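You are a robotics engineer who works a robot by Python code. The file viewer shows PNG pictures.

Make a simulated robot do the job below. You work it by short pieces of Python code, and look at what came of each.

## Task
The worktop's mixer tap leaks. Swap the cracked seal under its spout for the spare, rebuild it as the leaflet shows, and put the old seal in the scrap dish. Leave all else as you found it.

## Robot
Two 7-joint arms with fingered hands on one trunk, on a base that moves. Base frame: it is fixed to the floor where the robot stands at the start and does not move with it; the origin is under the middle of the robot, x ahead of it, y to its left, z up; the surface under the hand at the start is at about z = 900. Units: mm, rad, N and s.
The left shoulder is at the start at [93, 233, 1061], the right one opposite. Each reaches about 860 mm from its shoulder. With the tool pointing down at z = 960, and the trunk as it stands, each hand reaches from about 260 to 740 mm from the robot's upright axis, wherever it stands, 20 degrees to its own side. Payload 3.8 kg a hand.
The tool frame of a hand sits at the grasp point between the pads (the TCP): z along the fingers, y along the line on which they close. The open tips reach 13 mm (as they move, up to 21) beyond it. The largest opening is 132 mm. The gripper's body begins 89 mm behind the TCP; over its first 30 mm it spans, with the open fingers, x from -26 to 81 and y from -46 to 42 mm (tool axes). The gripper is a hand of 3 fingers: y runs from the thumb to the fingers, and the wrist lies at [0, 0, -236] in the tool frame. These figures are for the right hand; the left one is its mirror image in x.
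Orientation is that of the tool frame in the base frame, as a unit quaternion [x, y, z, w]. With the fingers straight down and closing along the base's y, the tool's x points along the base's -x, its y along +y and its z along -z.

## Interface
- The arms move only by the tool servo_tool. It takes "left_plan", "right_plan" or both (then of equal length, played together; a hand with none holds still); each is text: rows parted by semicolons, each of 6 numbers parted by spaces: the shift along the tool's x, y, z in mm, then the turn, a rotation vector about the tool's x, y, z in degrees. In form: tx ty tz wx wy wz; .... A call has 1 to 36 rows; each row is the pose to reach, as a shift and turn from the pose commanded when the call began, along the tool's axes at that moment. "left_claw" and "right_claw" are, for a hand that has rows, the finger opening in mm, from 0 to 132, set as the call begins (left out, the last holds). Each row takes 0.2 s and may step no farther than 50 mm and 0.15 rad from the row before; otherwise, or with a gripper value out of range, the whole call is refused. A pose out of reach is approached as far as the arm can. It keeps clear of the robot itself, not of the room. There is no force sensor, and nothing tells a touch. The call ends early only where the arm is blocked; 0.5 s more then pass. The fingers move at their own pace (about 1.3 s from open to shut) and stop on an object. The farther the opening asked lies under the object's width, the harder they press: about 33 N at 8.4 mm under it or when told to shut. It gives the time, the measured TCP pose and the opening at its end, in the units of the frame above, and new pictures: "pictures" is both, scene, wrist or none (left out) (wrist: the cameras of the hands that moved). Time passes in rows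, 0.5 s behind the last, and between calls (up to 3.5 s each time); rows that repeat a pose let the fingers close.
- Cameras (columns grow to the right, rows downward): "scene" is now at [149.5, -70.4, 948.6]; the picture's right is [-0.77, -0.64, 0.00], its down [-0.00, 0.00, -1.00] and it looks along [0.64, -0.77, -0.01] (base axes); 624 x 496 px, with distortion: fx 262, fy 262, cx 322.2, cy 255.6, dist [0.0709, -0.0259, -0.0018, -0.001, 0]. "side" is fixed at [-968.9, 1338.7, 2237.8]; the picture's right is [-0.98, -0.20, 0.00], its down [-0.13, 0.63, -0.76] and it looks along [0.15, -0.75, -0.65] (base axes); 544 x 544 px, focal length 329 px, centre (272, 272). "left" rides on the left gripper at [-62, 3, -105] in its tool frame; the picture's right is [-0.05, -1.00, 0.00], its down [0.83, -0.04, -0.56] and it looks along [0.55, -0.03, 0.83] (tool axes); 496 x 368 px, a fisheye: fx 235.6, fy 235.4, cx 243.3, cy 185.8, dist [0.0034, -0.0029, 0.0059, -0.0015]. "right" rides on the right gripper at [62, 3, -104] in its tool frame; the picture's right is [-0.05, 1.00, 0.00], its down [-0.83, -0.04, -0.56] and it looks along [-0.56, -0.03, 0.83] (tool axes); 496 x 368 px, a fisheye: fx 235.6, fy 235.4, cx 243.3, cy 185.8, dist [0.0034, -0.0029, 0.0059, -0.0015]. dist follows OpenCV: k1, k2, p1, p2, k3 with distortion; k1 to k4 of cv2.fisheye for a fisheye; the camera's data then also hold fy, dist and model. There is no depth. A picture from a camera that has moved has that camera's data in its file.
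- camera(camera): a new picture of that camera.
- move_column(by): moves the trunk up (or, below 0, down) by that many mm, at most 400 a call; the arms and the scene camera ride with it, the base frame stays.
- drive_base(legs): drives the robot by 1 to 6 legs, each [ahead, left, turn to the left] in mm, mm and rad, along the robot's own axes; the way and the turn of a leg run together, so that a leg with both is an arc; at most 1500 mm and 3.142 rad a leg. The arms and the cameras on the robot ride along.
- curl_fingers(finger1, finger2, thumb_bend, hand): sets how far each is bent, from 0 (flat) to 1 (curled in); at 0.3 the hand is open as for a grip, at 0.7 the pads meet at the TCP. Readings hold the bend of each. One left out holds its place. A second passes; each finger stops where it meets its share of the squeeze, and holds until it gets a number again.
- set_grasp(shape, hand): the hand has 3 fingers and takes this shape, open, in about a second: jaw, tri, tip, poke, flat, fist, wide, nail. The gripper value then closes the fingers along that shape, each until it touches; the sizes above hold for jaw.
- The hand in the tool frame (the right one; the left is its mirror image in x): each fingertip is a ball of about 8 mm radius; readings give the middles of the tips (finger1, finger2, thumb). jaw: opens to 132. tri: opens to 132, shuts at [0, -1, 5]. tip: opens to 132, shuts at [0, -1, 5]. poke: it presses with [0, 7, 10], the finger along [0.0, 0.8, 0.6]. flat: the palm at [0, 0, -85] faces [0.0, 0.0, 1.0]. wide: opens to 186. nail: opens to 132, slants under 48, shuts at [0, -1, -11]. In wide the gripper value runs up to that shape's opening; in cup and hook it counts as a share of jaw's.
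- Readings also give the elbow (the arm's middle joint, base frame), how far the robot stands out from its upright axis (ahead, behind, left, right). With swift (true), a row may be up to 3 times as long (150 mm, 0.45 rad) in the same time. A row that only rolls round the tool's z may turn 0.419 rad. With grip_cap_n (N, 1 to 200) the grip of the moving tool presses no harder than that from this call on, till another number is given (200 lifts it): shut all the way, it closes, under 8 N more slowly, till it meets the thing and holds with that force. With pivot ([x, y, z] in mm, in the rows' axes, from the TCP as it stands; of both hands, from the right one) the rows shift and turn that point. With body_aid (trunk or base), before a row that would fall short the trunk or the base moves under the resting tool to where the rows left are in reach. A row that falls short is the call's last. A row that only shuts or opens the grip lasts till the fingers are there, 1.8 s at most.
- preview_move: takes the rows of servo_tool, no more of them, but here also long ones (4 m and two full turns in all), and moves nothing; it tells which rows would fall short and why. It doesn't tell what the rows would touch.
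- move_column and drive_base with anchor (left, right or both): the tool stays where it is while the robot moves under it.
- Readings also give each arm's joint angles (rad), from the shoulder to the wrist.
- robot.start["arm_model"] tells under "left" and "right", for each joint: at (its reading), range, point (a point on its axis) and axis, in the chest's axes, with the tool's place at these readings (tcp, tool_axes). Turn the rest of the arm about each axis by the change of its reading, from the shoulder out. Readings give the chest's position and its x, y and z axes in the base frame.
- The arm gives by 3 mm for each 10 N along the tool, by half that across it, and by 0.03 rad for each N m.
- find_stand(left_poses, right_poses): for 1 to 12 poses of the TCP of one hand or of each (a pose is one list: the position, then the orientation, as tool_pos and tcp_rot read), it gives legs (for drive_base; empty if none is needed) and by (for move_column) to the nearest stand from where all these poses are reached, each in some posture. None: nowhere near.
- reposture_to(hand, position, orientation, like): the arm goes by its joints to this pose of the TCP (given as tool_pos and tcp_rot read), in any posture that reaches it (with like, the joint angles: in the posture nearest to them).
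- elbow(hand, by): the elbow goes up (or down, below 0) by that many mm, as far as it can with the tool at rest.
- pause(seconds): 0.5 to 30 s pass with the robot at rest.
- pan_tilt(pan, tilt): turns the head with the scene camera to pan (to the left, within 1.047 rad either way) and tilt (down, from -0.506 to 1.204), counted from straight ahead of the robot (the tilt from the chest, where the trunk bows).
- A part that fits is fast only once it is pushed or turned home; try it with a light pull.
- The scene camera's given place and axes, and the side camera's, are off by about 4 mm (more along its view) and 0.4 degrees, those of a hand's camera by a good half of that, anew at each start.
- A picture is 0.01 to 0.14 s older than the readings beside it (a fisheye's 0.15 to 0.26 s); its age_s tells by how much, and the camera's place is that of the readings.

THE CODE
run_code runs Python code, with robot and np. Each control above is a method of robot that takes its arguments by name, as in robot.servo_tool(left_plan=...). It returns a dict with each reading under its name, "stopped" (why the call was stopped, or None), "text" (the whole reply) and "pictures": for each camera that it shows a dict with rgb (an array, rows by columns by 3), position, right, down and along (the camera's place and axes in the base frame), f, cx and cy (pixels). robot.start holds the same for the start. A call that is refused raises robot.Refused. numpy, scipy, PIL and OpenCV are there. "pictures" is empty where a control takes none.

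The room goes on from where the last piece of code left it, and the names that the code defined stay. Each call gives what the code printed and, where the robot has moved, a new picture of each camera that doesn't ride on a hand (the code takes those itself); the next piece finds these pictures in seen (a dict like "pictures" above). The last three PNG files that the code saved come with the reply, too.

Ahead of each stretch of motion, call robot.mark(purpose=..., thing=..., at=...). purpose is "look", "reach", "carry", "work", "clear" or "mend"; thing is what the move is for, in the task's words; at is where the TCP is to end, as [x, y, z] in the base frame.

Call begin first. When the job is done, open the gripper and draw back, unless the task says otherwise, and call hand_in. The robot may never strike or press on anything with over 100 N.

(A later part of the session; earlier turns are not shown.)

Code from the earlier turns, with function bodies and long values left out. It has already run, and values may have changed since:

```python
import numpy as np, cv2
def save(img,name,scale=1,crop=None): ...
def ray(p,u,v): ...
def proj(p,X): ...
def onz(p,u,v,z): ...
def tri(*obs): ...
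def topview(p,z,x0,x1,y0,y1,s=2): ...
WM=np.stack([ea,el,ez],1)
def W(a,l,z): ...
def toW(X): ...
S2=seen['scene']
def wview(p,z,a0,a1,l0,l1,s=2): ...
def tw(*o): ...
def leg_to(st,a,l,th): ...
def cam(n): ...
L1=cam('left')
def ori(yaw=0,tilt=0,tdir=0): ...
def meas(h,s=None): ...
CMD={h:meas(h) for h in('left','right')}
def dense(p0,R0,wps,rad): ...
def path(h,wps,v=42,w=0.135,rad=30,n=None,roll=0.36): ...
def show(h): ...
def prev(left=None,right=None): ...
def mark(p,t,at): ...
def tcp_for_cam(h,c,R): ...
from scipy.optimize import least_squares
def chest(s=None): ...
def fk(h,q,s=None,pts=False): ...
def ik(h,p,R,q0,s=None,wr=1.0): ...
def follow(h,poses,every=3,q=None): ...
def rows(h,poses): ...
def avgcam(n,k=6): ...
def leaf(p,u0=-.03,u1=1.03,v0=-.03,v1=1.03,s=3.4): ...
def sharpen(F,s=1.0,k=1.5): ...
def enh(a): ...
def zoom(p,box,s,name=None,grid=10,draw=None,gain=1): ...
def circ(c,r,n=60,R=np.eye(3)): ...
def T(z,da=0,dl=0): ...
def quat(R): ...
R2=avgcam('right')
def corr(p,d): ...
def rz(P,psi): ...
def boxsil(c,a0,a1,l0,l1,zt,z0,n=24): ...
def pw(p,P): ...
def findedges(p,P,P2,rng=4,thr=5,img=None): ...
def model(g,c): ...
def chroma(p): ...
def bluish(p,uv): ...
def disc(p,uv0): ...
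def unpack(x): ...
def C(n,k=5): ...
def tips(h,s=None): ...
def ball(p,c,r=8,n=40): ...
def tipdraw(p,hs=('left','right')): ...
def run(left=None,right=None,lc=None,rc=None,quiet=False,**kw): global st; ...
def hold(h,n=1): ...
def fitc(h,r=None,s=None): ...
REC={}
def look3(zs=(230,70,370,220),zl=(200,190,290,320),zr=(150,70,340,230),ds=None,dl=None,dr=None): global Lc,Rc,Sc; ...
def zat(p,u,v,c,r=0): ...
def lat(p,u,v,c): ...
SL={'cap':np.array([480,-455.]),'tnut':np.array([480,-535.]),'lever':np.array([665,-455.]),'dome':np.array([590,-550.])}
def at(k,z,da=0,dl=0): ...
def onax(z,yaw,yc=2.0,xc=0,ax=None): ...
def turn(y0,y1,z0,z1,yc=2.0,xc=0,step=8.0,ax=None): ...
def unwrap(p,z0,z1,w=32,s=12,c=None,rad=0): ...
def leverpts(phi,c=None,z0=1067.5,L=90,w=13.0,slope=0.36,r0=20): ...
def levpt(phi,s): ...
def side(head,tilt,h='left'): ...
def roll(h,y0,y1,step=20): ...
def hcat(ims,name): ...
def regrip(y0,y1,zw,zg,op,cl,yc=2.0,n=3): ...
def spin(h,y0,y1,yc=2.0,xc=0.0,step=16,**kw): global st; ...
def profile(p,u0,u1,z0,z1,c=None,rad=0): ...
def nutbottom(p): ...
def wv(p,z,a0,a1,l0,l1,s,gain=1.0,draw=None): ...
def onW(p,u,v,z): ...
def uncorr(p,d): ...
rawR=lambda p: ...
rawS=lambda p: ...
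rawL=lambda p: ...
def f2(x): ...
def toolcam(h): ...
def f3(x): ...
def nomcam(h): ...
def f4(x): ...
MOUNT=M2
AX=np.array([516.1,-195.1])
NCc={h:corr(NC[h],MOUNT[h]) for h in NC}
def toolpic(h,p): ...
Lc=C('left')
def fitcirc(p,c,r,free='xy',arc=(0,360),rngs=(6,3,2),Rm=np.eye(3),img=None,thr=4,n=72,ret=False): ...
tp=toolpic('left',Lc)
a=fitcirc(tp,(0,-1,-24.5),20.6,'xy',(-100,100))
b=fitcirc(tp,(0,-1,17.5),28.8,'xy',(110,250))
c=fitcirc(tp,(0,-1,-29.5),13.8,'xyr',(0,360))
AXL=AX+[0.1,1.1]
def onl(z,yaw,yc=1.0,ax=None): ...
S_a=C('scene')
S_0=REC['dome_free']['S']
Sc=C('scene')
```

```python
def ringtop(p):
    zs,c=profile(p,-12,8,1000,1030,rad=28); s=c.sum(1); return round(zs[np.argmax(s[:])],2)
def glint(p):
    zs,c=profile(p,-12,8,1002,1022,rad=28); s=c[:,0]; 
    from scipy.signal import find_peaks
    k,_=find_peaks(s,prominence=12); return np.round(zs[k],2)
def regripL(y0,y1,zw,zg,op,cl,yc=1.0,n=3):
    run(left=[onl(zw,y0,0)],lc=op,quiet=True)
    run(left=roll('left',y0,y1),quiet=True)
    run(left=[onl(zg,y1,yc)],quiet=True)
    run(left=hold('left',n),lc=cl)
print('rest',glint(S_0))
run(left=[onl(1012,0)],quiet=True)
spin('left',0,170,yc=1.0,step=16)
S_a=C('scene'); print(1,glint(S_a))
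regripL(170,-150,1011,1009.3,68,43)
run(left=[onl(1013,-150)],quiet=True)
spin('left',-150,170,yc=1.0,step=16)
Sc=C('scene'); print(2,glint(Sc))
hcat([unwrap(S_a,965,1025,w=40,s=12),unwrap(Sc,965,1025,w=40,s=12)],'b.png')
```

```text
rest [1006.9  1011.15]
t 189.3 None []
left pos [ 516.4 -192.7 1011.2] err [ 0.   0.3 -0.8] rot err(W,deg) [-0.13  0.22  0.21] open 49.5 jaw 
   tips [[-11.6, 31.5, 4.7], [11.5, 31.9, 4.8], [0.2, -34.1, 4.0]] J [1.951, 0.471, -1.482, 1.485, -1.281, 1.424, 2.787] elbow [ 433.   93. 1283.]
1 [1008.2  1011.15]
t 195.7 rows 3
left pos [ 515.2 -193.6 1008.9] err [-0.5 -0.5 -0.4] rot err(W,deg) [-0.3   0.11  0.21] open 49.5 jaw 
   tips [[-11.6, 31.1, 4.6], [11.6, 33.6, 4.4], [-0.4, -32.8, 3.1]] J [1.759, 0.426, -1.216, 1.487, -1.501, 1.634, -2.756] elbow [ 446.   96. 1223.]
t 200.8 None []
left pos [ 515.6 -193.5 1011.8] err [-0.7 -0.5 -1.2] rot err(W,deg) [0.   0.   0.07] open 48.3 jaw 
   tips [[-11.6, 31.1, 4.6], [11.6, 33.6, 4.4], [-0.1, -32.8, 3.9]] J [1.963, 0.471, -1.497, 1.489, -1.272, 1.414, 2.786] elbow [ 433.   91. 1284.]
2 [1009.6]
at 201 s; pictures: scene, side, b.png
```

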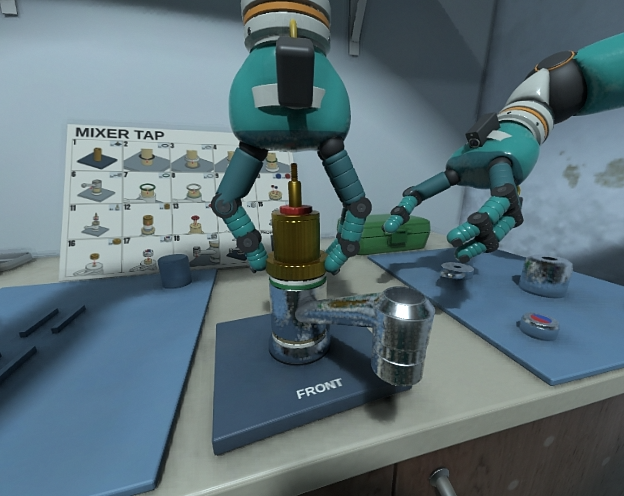

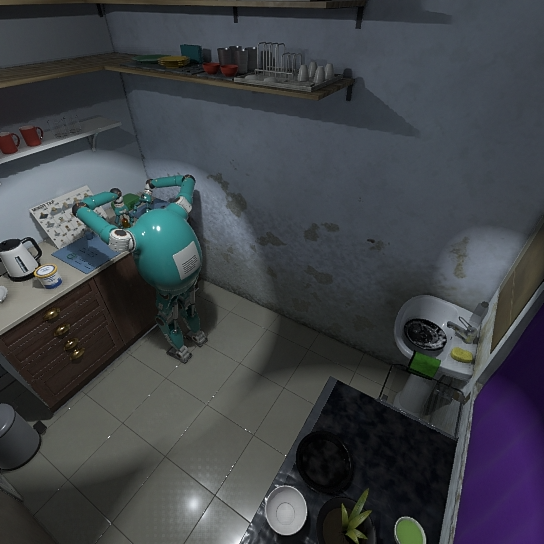

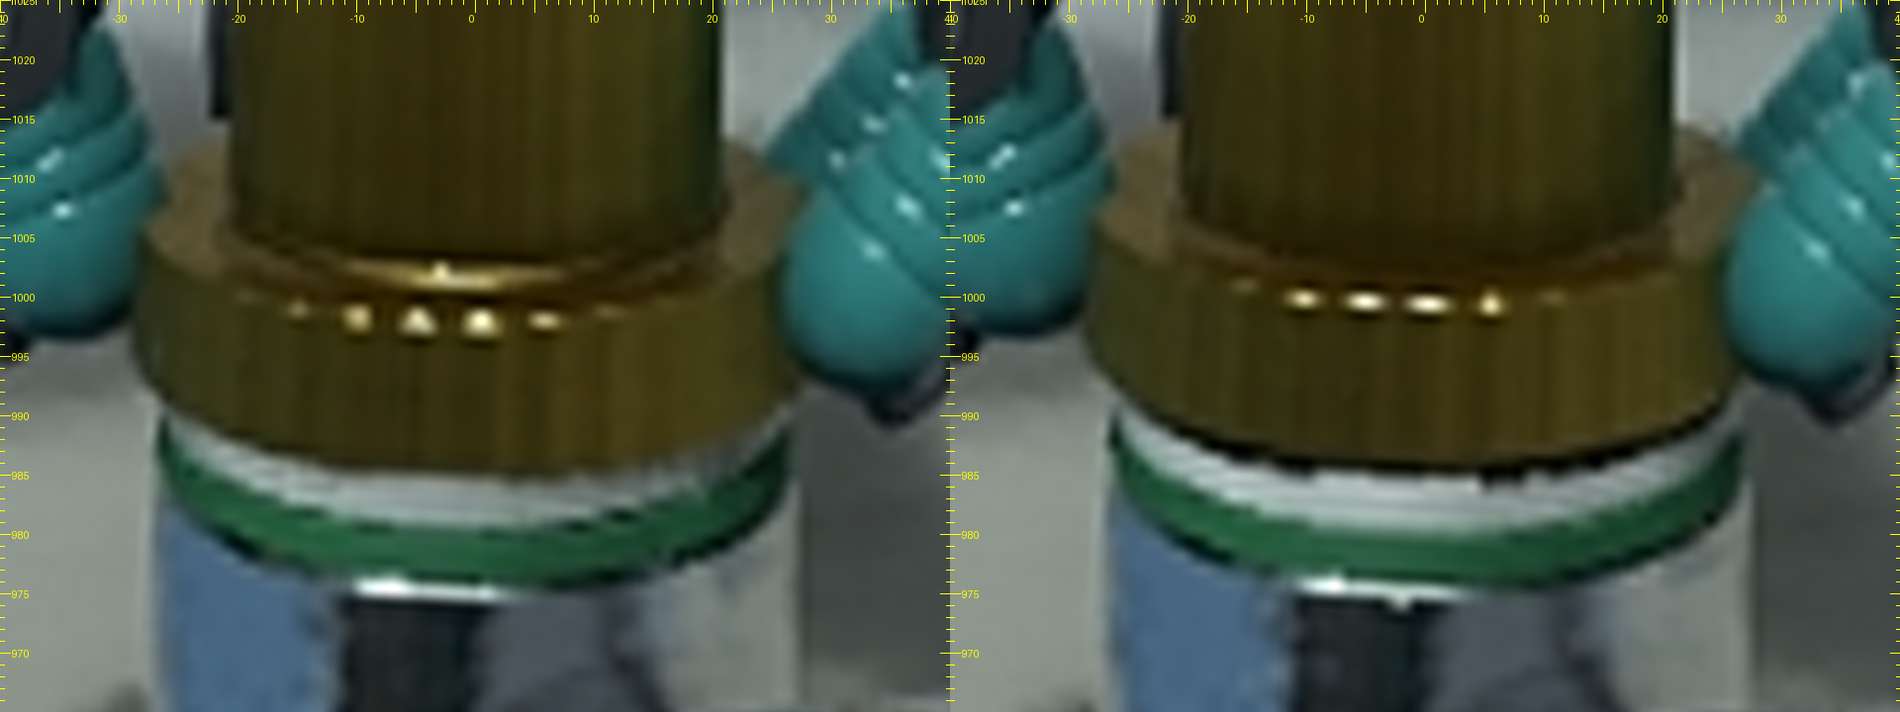

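```python
zt=float(glint(Sc)[0]); k=2
while k<6:
    zg=max(1009.3,zt+1.0)
    regripL(170,-150,zg+1.5,zg,68,43)
    run(left=[onl(zg+4.2,-150)],quiet=True)
    spin('left',-150,170,yc=1.0,step=16); k+=1
    S_a=Sc; Sc=C('scene'); gl=glint(Sc); print(k,gl)
    d=float(gl[0])-zt; zt=float(gl[0])
    if d>1.9 or d<0.7: break
hcat([unwrap(S_a,965,1025,w=40,s=12),unwrap(Sc,965,1025,w=40,s=12)],'b.png')
```

```text
t 207.7 rows 3
left pos [ 514.  -194.4 1010.2] err [-1.7 -1.2 -0.4] rot err(W,deg) [-0.3   0.11 -0.14] open 48.9 jaw 
   tips [[-11.8, 31.9, 4.6], [11.7, 34.0, 4.5], [0.2, -33.1, 3.8]] J [1.761, 0.428, -1.218, 1.489, -1.497, 1.634, -2.761] elbow [ 444.   97. 1224.]
t 213.0 None []
left pos [ 514.2 -193.5 1012.5] err [-2.1 -0.5 -2.3] rot err(W,deg) [ 0.    0.   -0.04] open 48.1 jaw 
   tips [[-11.8, 31.9, 4.6], [11.9, 32.6, 6.0], [0.2, -33.1, 3.8]] J [1.953, 0.471, -1.484, 1.487, -1.283, 1.426, 2.786] elbow [ 434.   93. 1283.]
3 [1010.9]
t 220.7 rows 3
left pos [ 514.7 -193.9 1011.2] err [-1.  -0.8 -0.7] rot err(W,deg) [0.05 0.15 0.1 ] open 49.0 jaw 
   tips [[-11.6, 31.7, 5.7], [11.9, 32.3, 5.4], [-0.5, -32.9, 3.4]] J [1.761, 0.422, -1.216, 1.48, -1.499, 1.642, -2.761] elbow [ 443.   95. 1225.]
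t 225.9 None []
left pos [ 515.3 -193.6 1015.5] err [-1.1 -0.5 -0.6] rot err(W,deg) [-0.35  0.08  0.32] open 48.3 jaw 
   tips [[-11.6, 31.7, 5.7], [12.1, 32.5, 4.9], [-0.3, -33.9, 4.6]] J [1.972, 0.475, -1.497, 1.482, -1.258, 1.414, 2.779] elbow [ 431.   93. 1290.]
4 [1015.75]
at 226 s; pictures: scene, side, b.png
```

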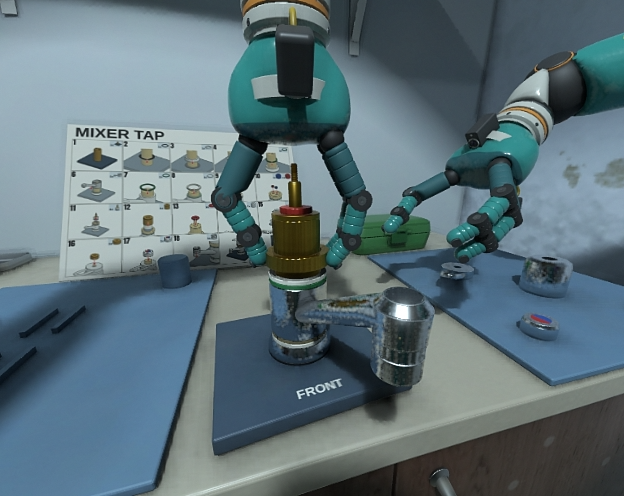

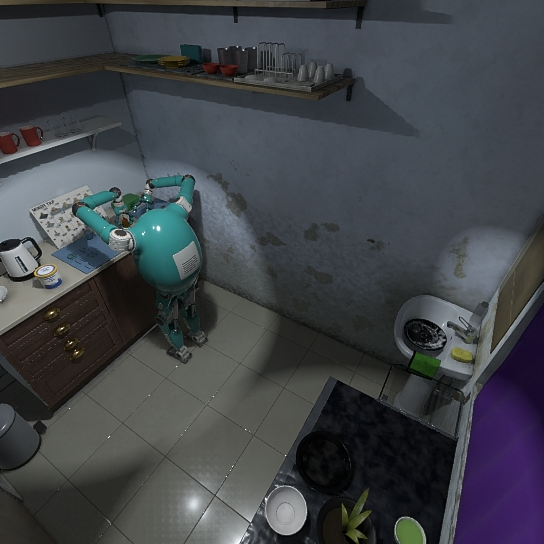

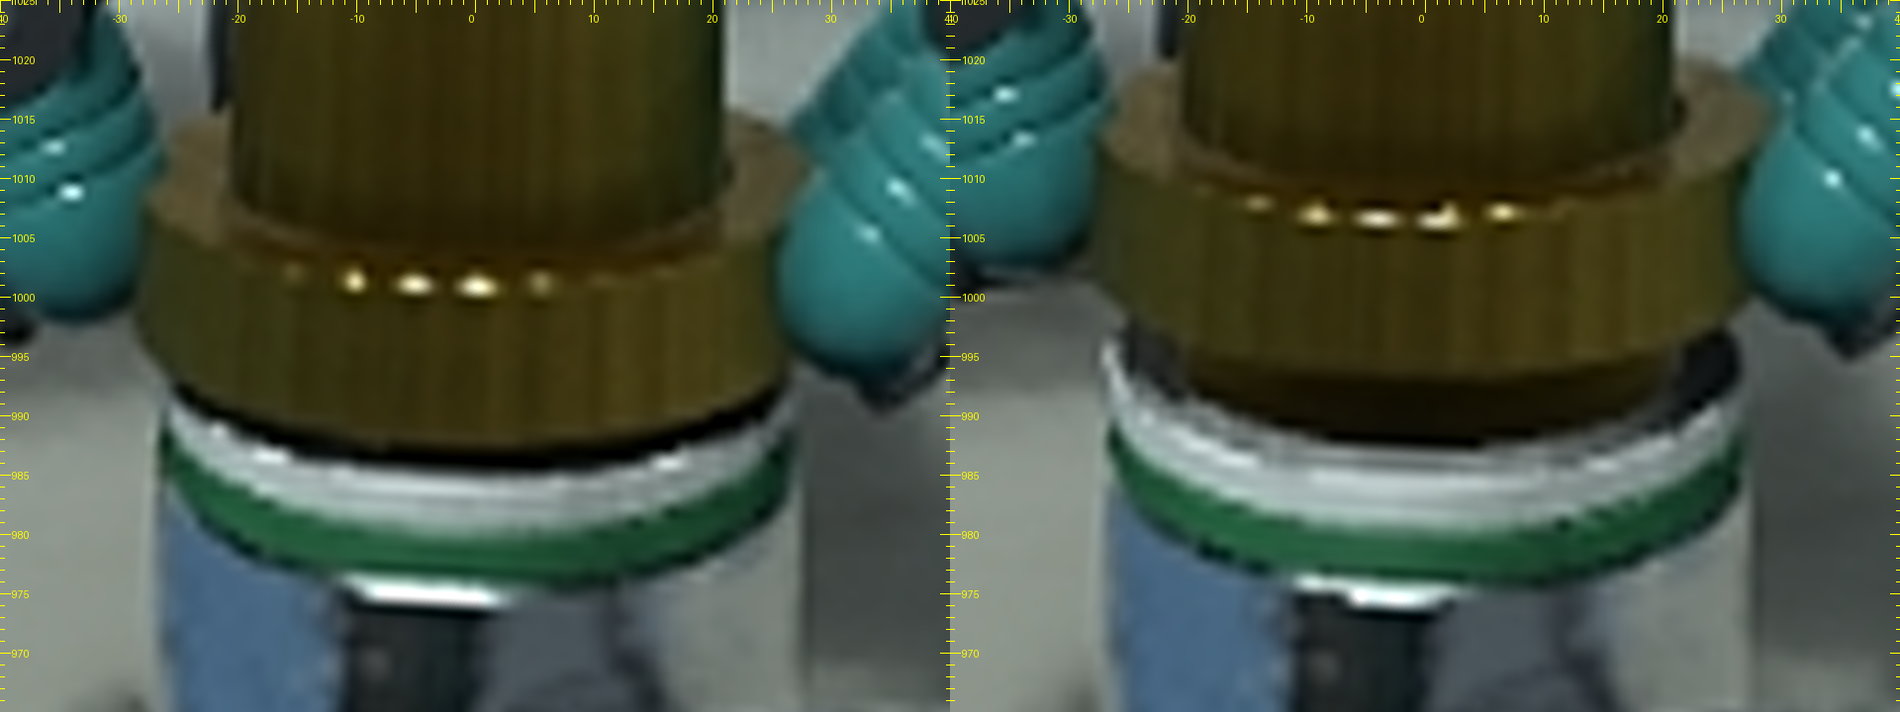

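```python
REC['rnut_free']=dict(cmd=CMD['left'],S=Sc,L=C('left'),R=C('right'))
cS2=corr(S2,MOUNT['scene']);cL1=corr(L1,MOUNT['left']);cR2=corr(R2,MOUNT['right'])
hcat([wv(p,912.4,430,710,40,210,3.6,1.2) for p in(cS2,cL1,cR2)],'a.png')
SL['rnut']=np.array([569,75.])
mark('carry','ring nut of the tap',at('rnut',926))
run(left=path('left',[onl(1060,170)+(7,),onl(1116,170)+(14,)]))
Sc=C('scene');Rc=C('right');Lc=C('left'); REC['rnut_up']=dict(cmd=CMD['left'],S=Sc,L=Lc,R=Rc)
hcat([unwrap(Sc,965,1125,w=40,s=10),unwrap(Rc,965,1125,w=40,s=10)],'b.png')
```

```text
t 228.6 rows 12
left pos [ 515.8 -193.5 1115.4] err [-0.6 -0.5 -0.6] rot err(W,deg) [-0.24  0.09  0.07] open 48.3 jaw 
   tips [[-11.6, 31.7, 5.7], [12.1, 32.5, 4.9], [-0.3, -33.9, 4.6]] J [2.108, 0.504, -1.407, 1.377, -1.136, 1.583, 2.714] elbow [ 411.   91. 1335.]
at 229 s; pictures: scene, side, a.png, b.png
```

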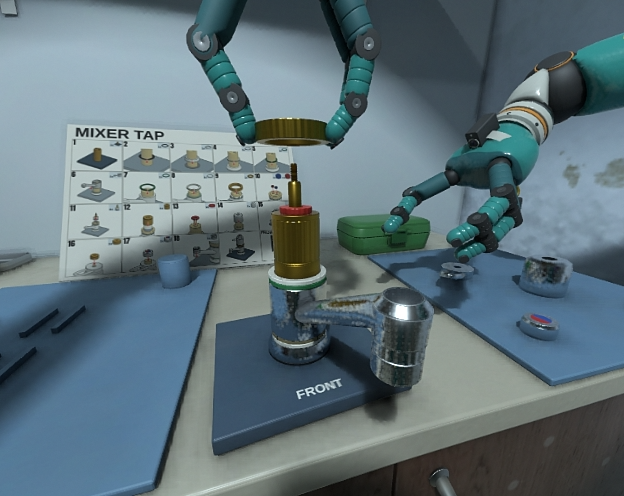

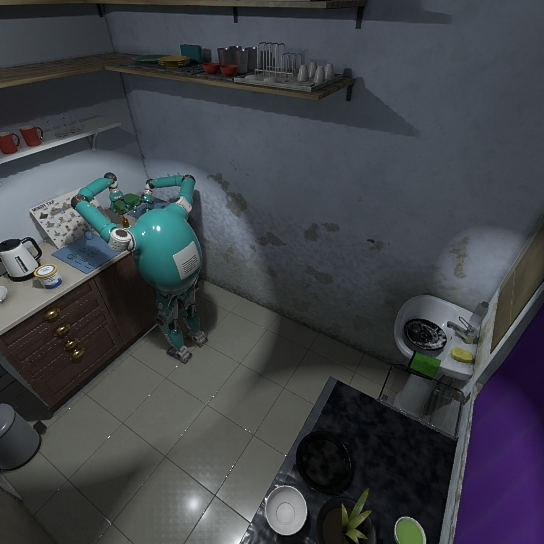

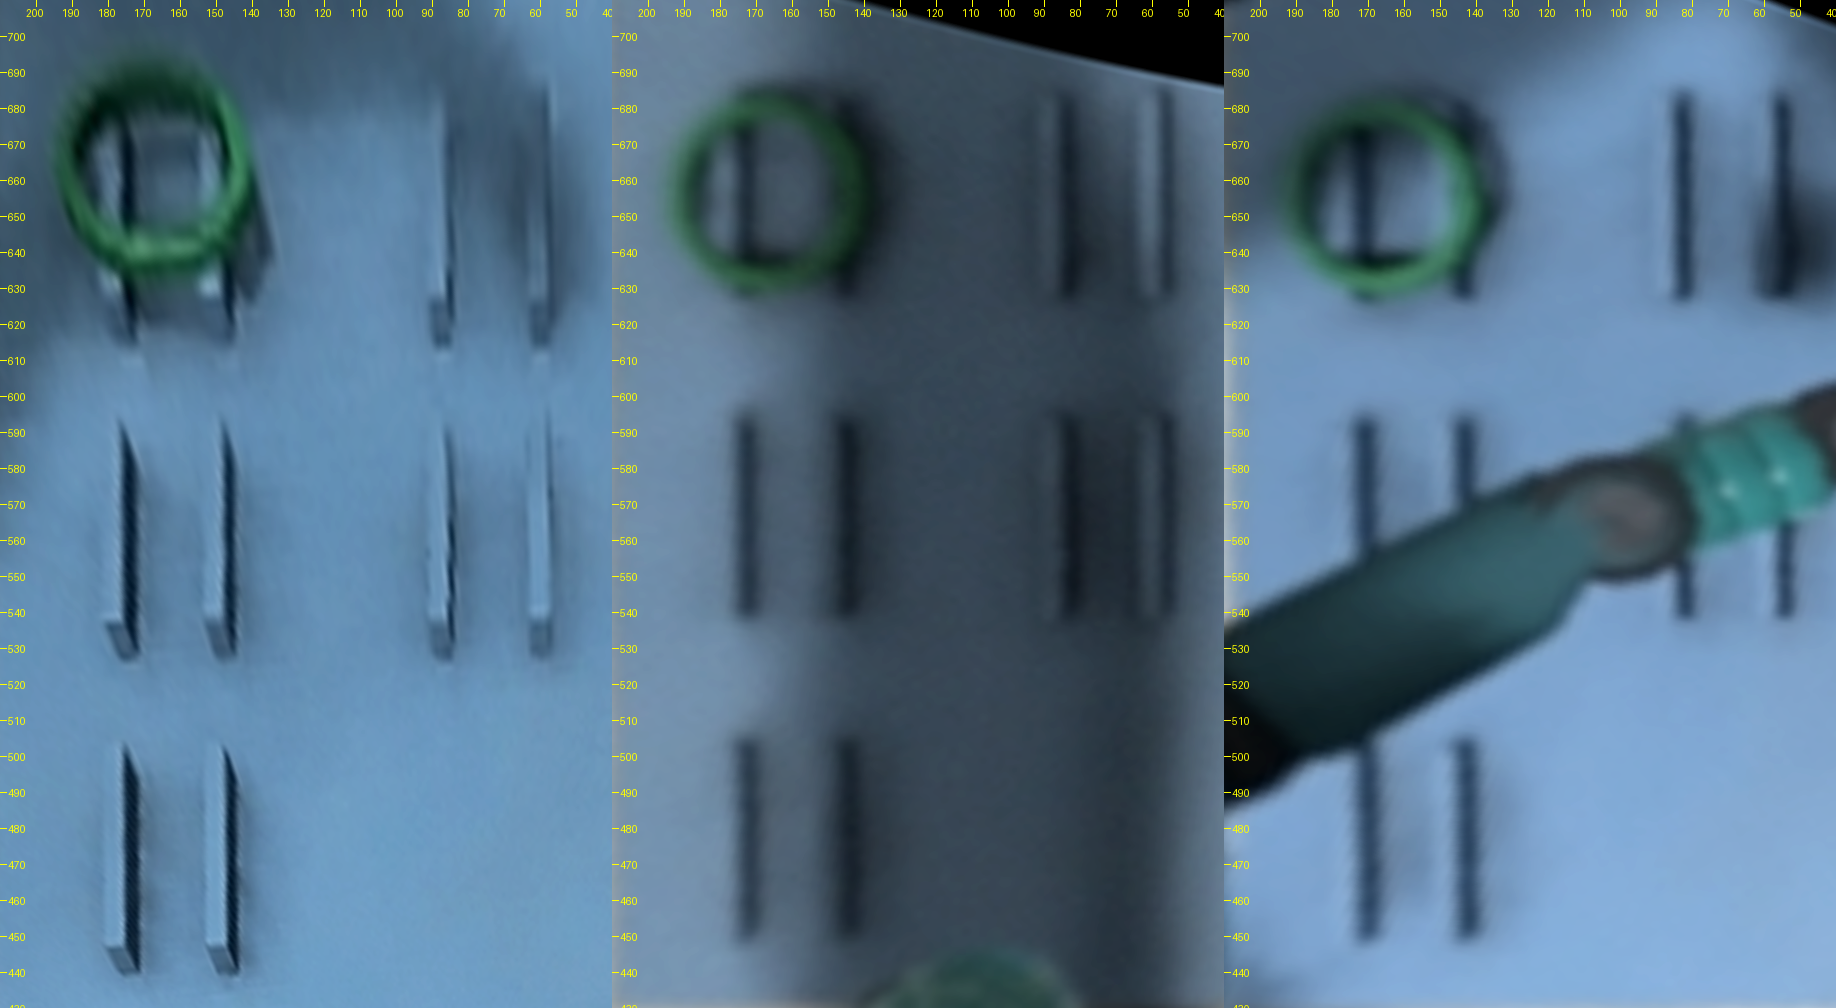

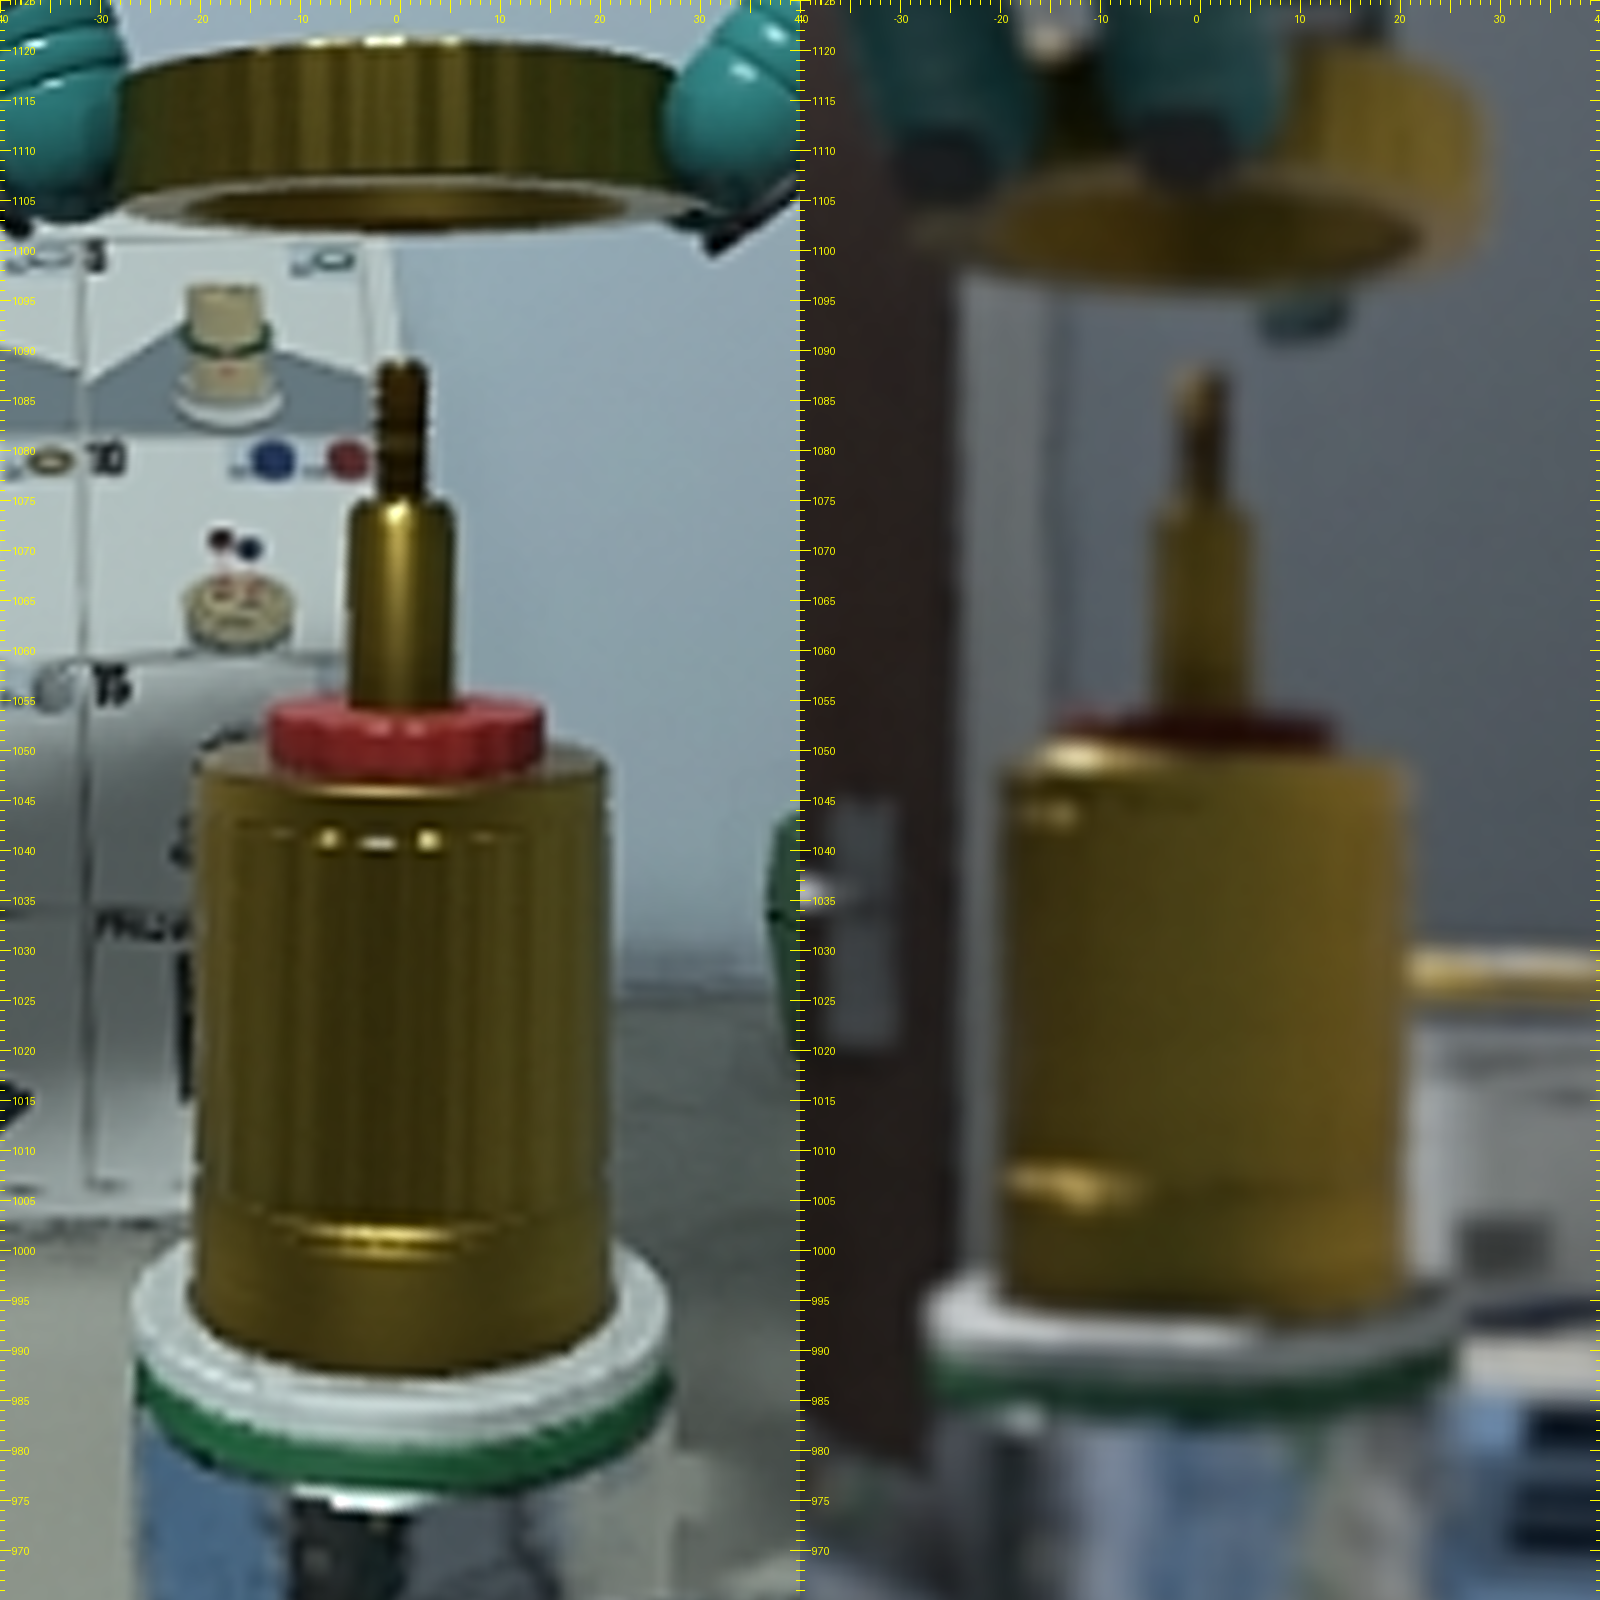

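```python
SL['rnut']=np.array([567,74.]); SL['old']=np.array([477,164.]); SL['spare']=np.array([657,165.5])
def onL(k,z,yaw=180,yc=1.0): return onl(z,yaw,yc,SL[k]+[0.5,1.1])
RS=ori(150,45,150)
def sp(z,da=0,dl=0,R=None): 
    R=RS if R is None else R
    return (T(z,da,dl)-R@[0,1.2,5],R)
pre=sp(963)[0]-RS[:,2]*75; print(pre)
PL=path('left',[(T(1125,10,110),ori(174)),(at('rnut',1020),ori(180)),onL('rnut',938)+(30,),onL('rnut',923.8)+(6,)],rad=60)
PR=path('right',[(np.array([585,-290,1030]),ori(130,47,130)),(pre,RS)],rad=40,n=len(PL))
prev(left=PL,right=PR)
q=follow('right',PR,6); follow('right',[sp(963),sp(1050),sp(1130),sp(1130,10,-170)],1,q)
Rc=C('right'); Lc=C('left')
def spoutline(phi): 
    t=np.radians(phi); s=np.linspace(30,135,12); return np.stack([AX[0]+s*np.cos(t),AX[1]+s*np.sin(t),963+(s-30)*.5],1)
hcat([zoom(Lc,(150,0,350,200),4,draw=[(spoutline(192),'red')]),zoom(Rc,(200,80,420,280),4,draw=[(spoutline(192),'red')])],'a.png')
```

```text
[ 565.69  -222.345 1019.569]
14 rows: every row is in reach
left fingertips at the last pose, as now bent (base frame): [[535.0, -152.0, 918.0], [557.0, -161.0, 918.0], [569.0, -95.0, 919.0]]
right fingertips at the last pose, as now bent (base frame): [[418.0, -440.0, 1008.0], [407.0, -428.0, 1025.0], [490.0, -370.0, 1017.0]]
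0 [ 1.33  1.35 -1.23  1.57 -0.62  1.24  0.1 ] 0.0 [ 304. -633. 1210.]
6 [ 1.51  0.97 -1.27  1.11 -0.7   1.66 -0.15] 0.0 [ 393. -542. 1199.]
12 [ 1.63  0.63 -1.32  0.82 -0.81  1.89 -0.4 ] 0.0 [ 437. -434. 1197.]
13 [ 1.63  0.62 -1.33  0.81 -0.81  1.9  -0.41] 0.0 [ 438. -429. 1197.]
0 [ 1.53  0.69 -1.33  1.14 -0.83  1.68 -0.3 ] 0.0 [ 429. -460. 1171.]
1 [ 1.65  0.74 -1.28  1.16 -0.74  1.78 -0.2 ] 0.0 [ 429. -463. 1215.]
2 [ 1.77  0.75 -1.25  1.1  -0.67  1.89 -0.12] 0.0 [ 427. -455. 1255.]
3 [ 1.94  1.02 -1.78  1.02 -0.48  2.01 -0.59] 0.0 [ 384. -521. 1305.]
at 229 s; pictures: scene, side, a.png
```

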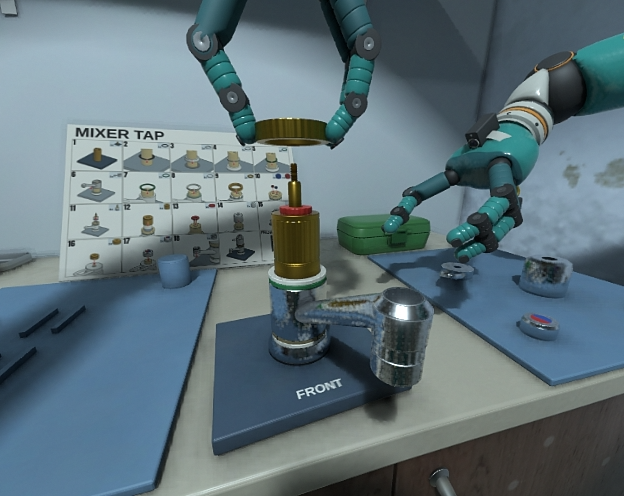

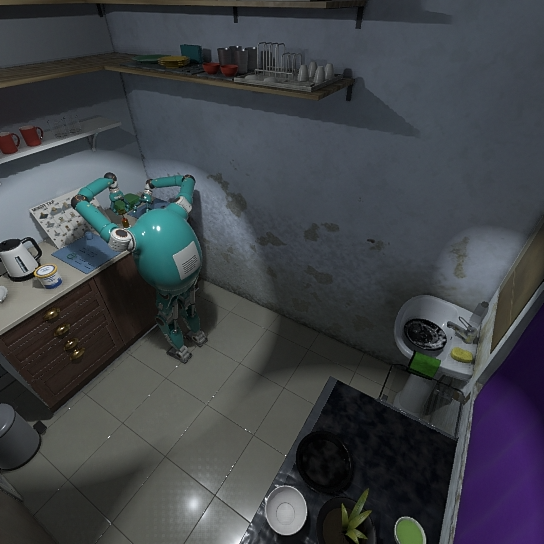

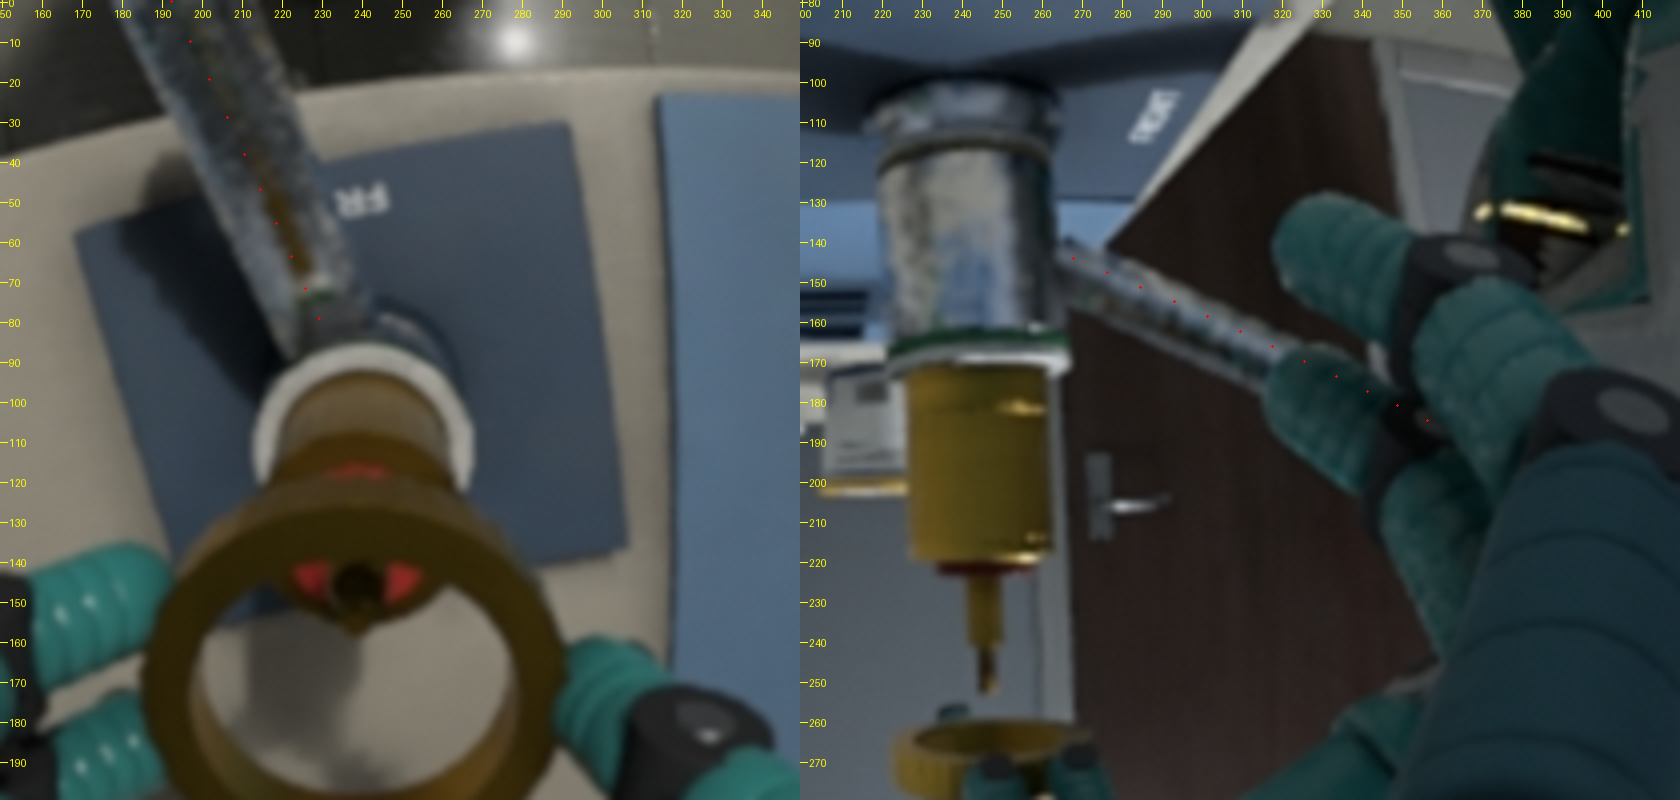

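```python
run(left=PL,right=PR,rc=78)
mark('clear','ring nut of the tap',at('rnut',960))
run(left=hold('left',2),lc=76)
Lc=C('left');Sc=C('scene');Rc=C('right'); REC['rnut_down']=dict(cmd=CMD['left'],L=Lc)
td=[(circ(T(z),26.6),'yellow') for z in(936.5,986,995)]
hcat([zoom(Lc,(130,90,350,260),4,draw=None),zoom(Rc,(140,40,350,300),4,draw=td)],'a.png')
```

```text
t 232.1 rows 14
left pos [567.7  74.6 926.5] err [ 0.2 -1.5  2.7] rot err(W,deg) [ 0.04 -0.23 -0.05] open 48.9 jaw 
   tips [[-11.6, 31.7, 5.7], [12.1, 32.5, 4.9], [-0.3, -33.9, 4.6]] J [1.665, 1.073, -1.588, 1.728, -1.443, 1.281, 2.541] elbow [ 383.  297. 1244.]
right pos [ 564.  -222.8 1018.4] err [-1.7 -0.5 -1.2] rot err(W,deg) [ 0.23 -0.05 -0.11] open 80.0 jaw 
   tips [[11.6, 48.7, 5.3], [-11.4, 46.4, 4.3], [-0.3, -47.5, 4.4]] J [1.623, 0.614, -1.318, 0.81, -0.82, 1.902, -0.417] elbow [ 436. -432. 1196.]
t 233.8 rows 2
left pos [567.1  75.  922.3] err [-0.4 -1.1 -1.5] rot err(W,deg) [ 0.    0.   -0.05] open 78.8 jaw 
   tips [[-12.4, 46.1, 4.9], [11.9, 47.7, 5.1], [-0.4, -47.8, 3.9]] J [1.66, 1.072, -1.59, 1.726, -1.445, 1.278, 2.541] elbow [ 380.  294. 1239.]
at 234 s; pictures: scene, side, a.png
```

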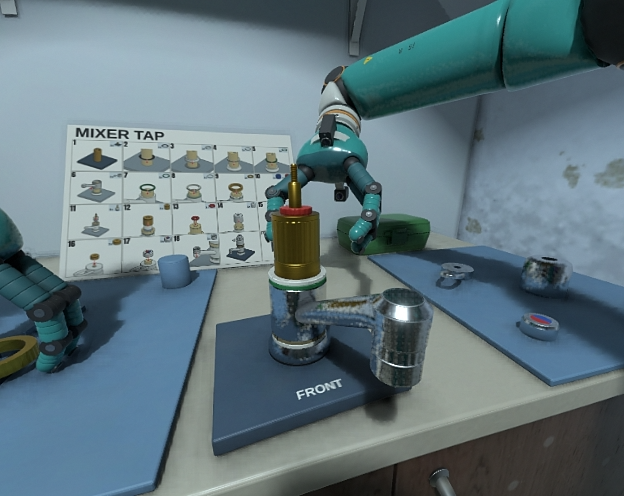

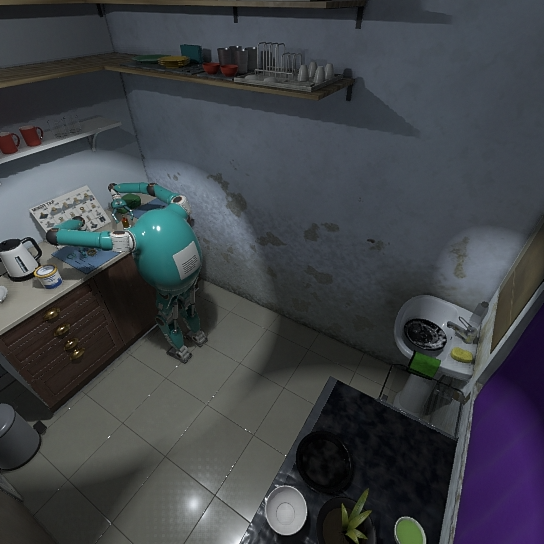

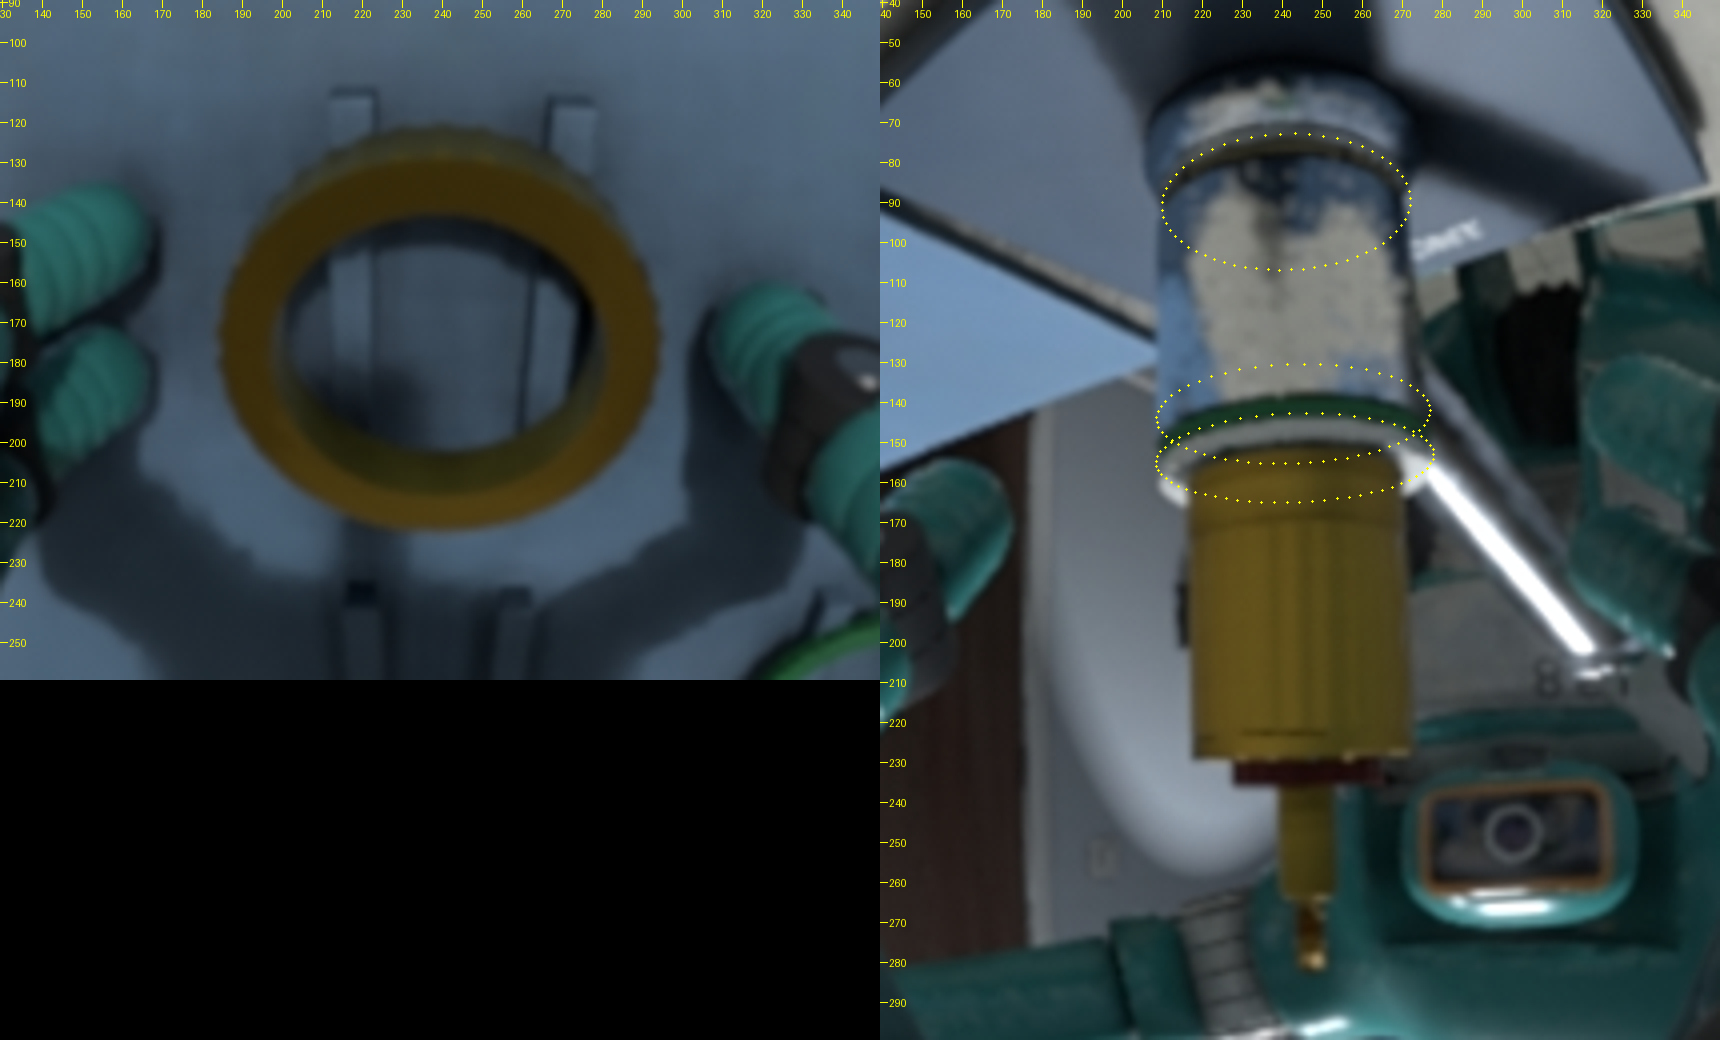

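```python
r=robot.camera(camera='right'); p=corr(r['pictures']['right'],MOUNT['right'])
print(meas('right',r),CMD['right'],toW(p['position']),toW(p['along']),p['age_s'])
tp=toolpic('right',p); pc,Rcm=CMD['right']
def cmdcam(h,p,pose=None):
    pc,Rm=pose or CMD[h]; q=dict(p); n=NCc[h]
    q['position']=WM@(pc+Rm@toW(n['position']))
    for k in('right','down','along'): q[k]=WM@(Rm@toW(n[k]))
    return q
pq=cmdcam('right',p); print(toW(pq['position']),toW(pq['along']))
for pp in(p,pq):
    print([zat(pp,*uv,AX,r_) for uv,r_ in(((247,281),2),((245,229),20.5),((243,150),26),((243,138.5),26.5),((241,77.5),26.5),((241,55),31))])
Sc=C('scene'); 
hcat([zoom(Sc,(240,110,400,270),6,draw=tipdraw(Sc,['right'])),zoom(pq,(140,40,350,300),4,draw=td)],'a.png')
```

```text
Traceback (most recent call last):
  File "code69", line 3, in <module>
    print(meas('right',r),CMD['right'],toW(p['position']),toW(p['along']),p['age_s'])
          ~~~~^^^^^^^^^^^
  File "code8", line 10, in meas
    return toW(s[h+'_tool_pos']), WM.T@Rot.from_quat(s[h+'_tcp_rot']).as_matrix()
               ~^^^^^^^^^^^^^^^
KeyError: 'right_tool_pos'
at 234 s; pictures: none, as the robot has not moved
```

```python
print(r.keys())
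print(CMD['right'][0],toW(p['position']),toW(p['along']),p['age_s'])
def cmdcam(h,p,pose=None):
    pc,Rm=pose or CMD[h]; q=dict(p); n=NCc[h]
    q['position']=WM@(pc+Rm@toW(n['position']))
    for k in('right','down','along'): q[k]=WM@(Rm@toW(n[k]))
    return q
pq=cmdcam('right',p); print(toW(pq['position']),toW(pq['along']))
for pp in(p,pq):
    print([zat(pp,*uv,AX,r_) for uv,r_ in(((247,281),2),((245,229),20.5),((243,150),26),((243,138.5),26.5),((241,77.5),26.5),((241,55),31))])
Sc=C('scene'); 
hcat([zoom(Sc,(240,110,400,270),6,draw=tipdraw(Sc,['right'])),zoom(pq,(140,40,350,300),4,draw=td)],'a.png')
```

```text
dict_keys(['stopped', 'text', 'taken', 'pictures'])
[ 565.69  -222.345 1019.569] [ 663.094 -285.086 1052.299] [-0.835  0.516 -0.191] 0.236
[ 665.223 -283.879 1051.368] [-0.837  0.513 -0.193]
[1089.0, 1051.0, 999.8, 991.8, 940.9, 921.3]
[1088.5, 1049.8, 998.2, 990.1, 938.7, 918.9]
at 234 s; pictures: a.png
```

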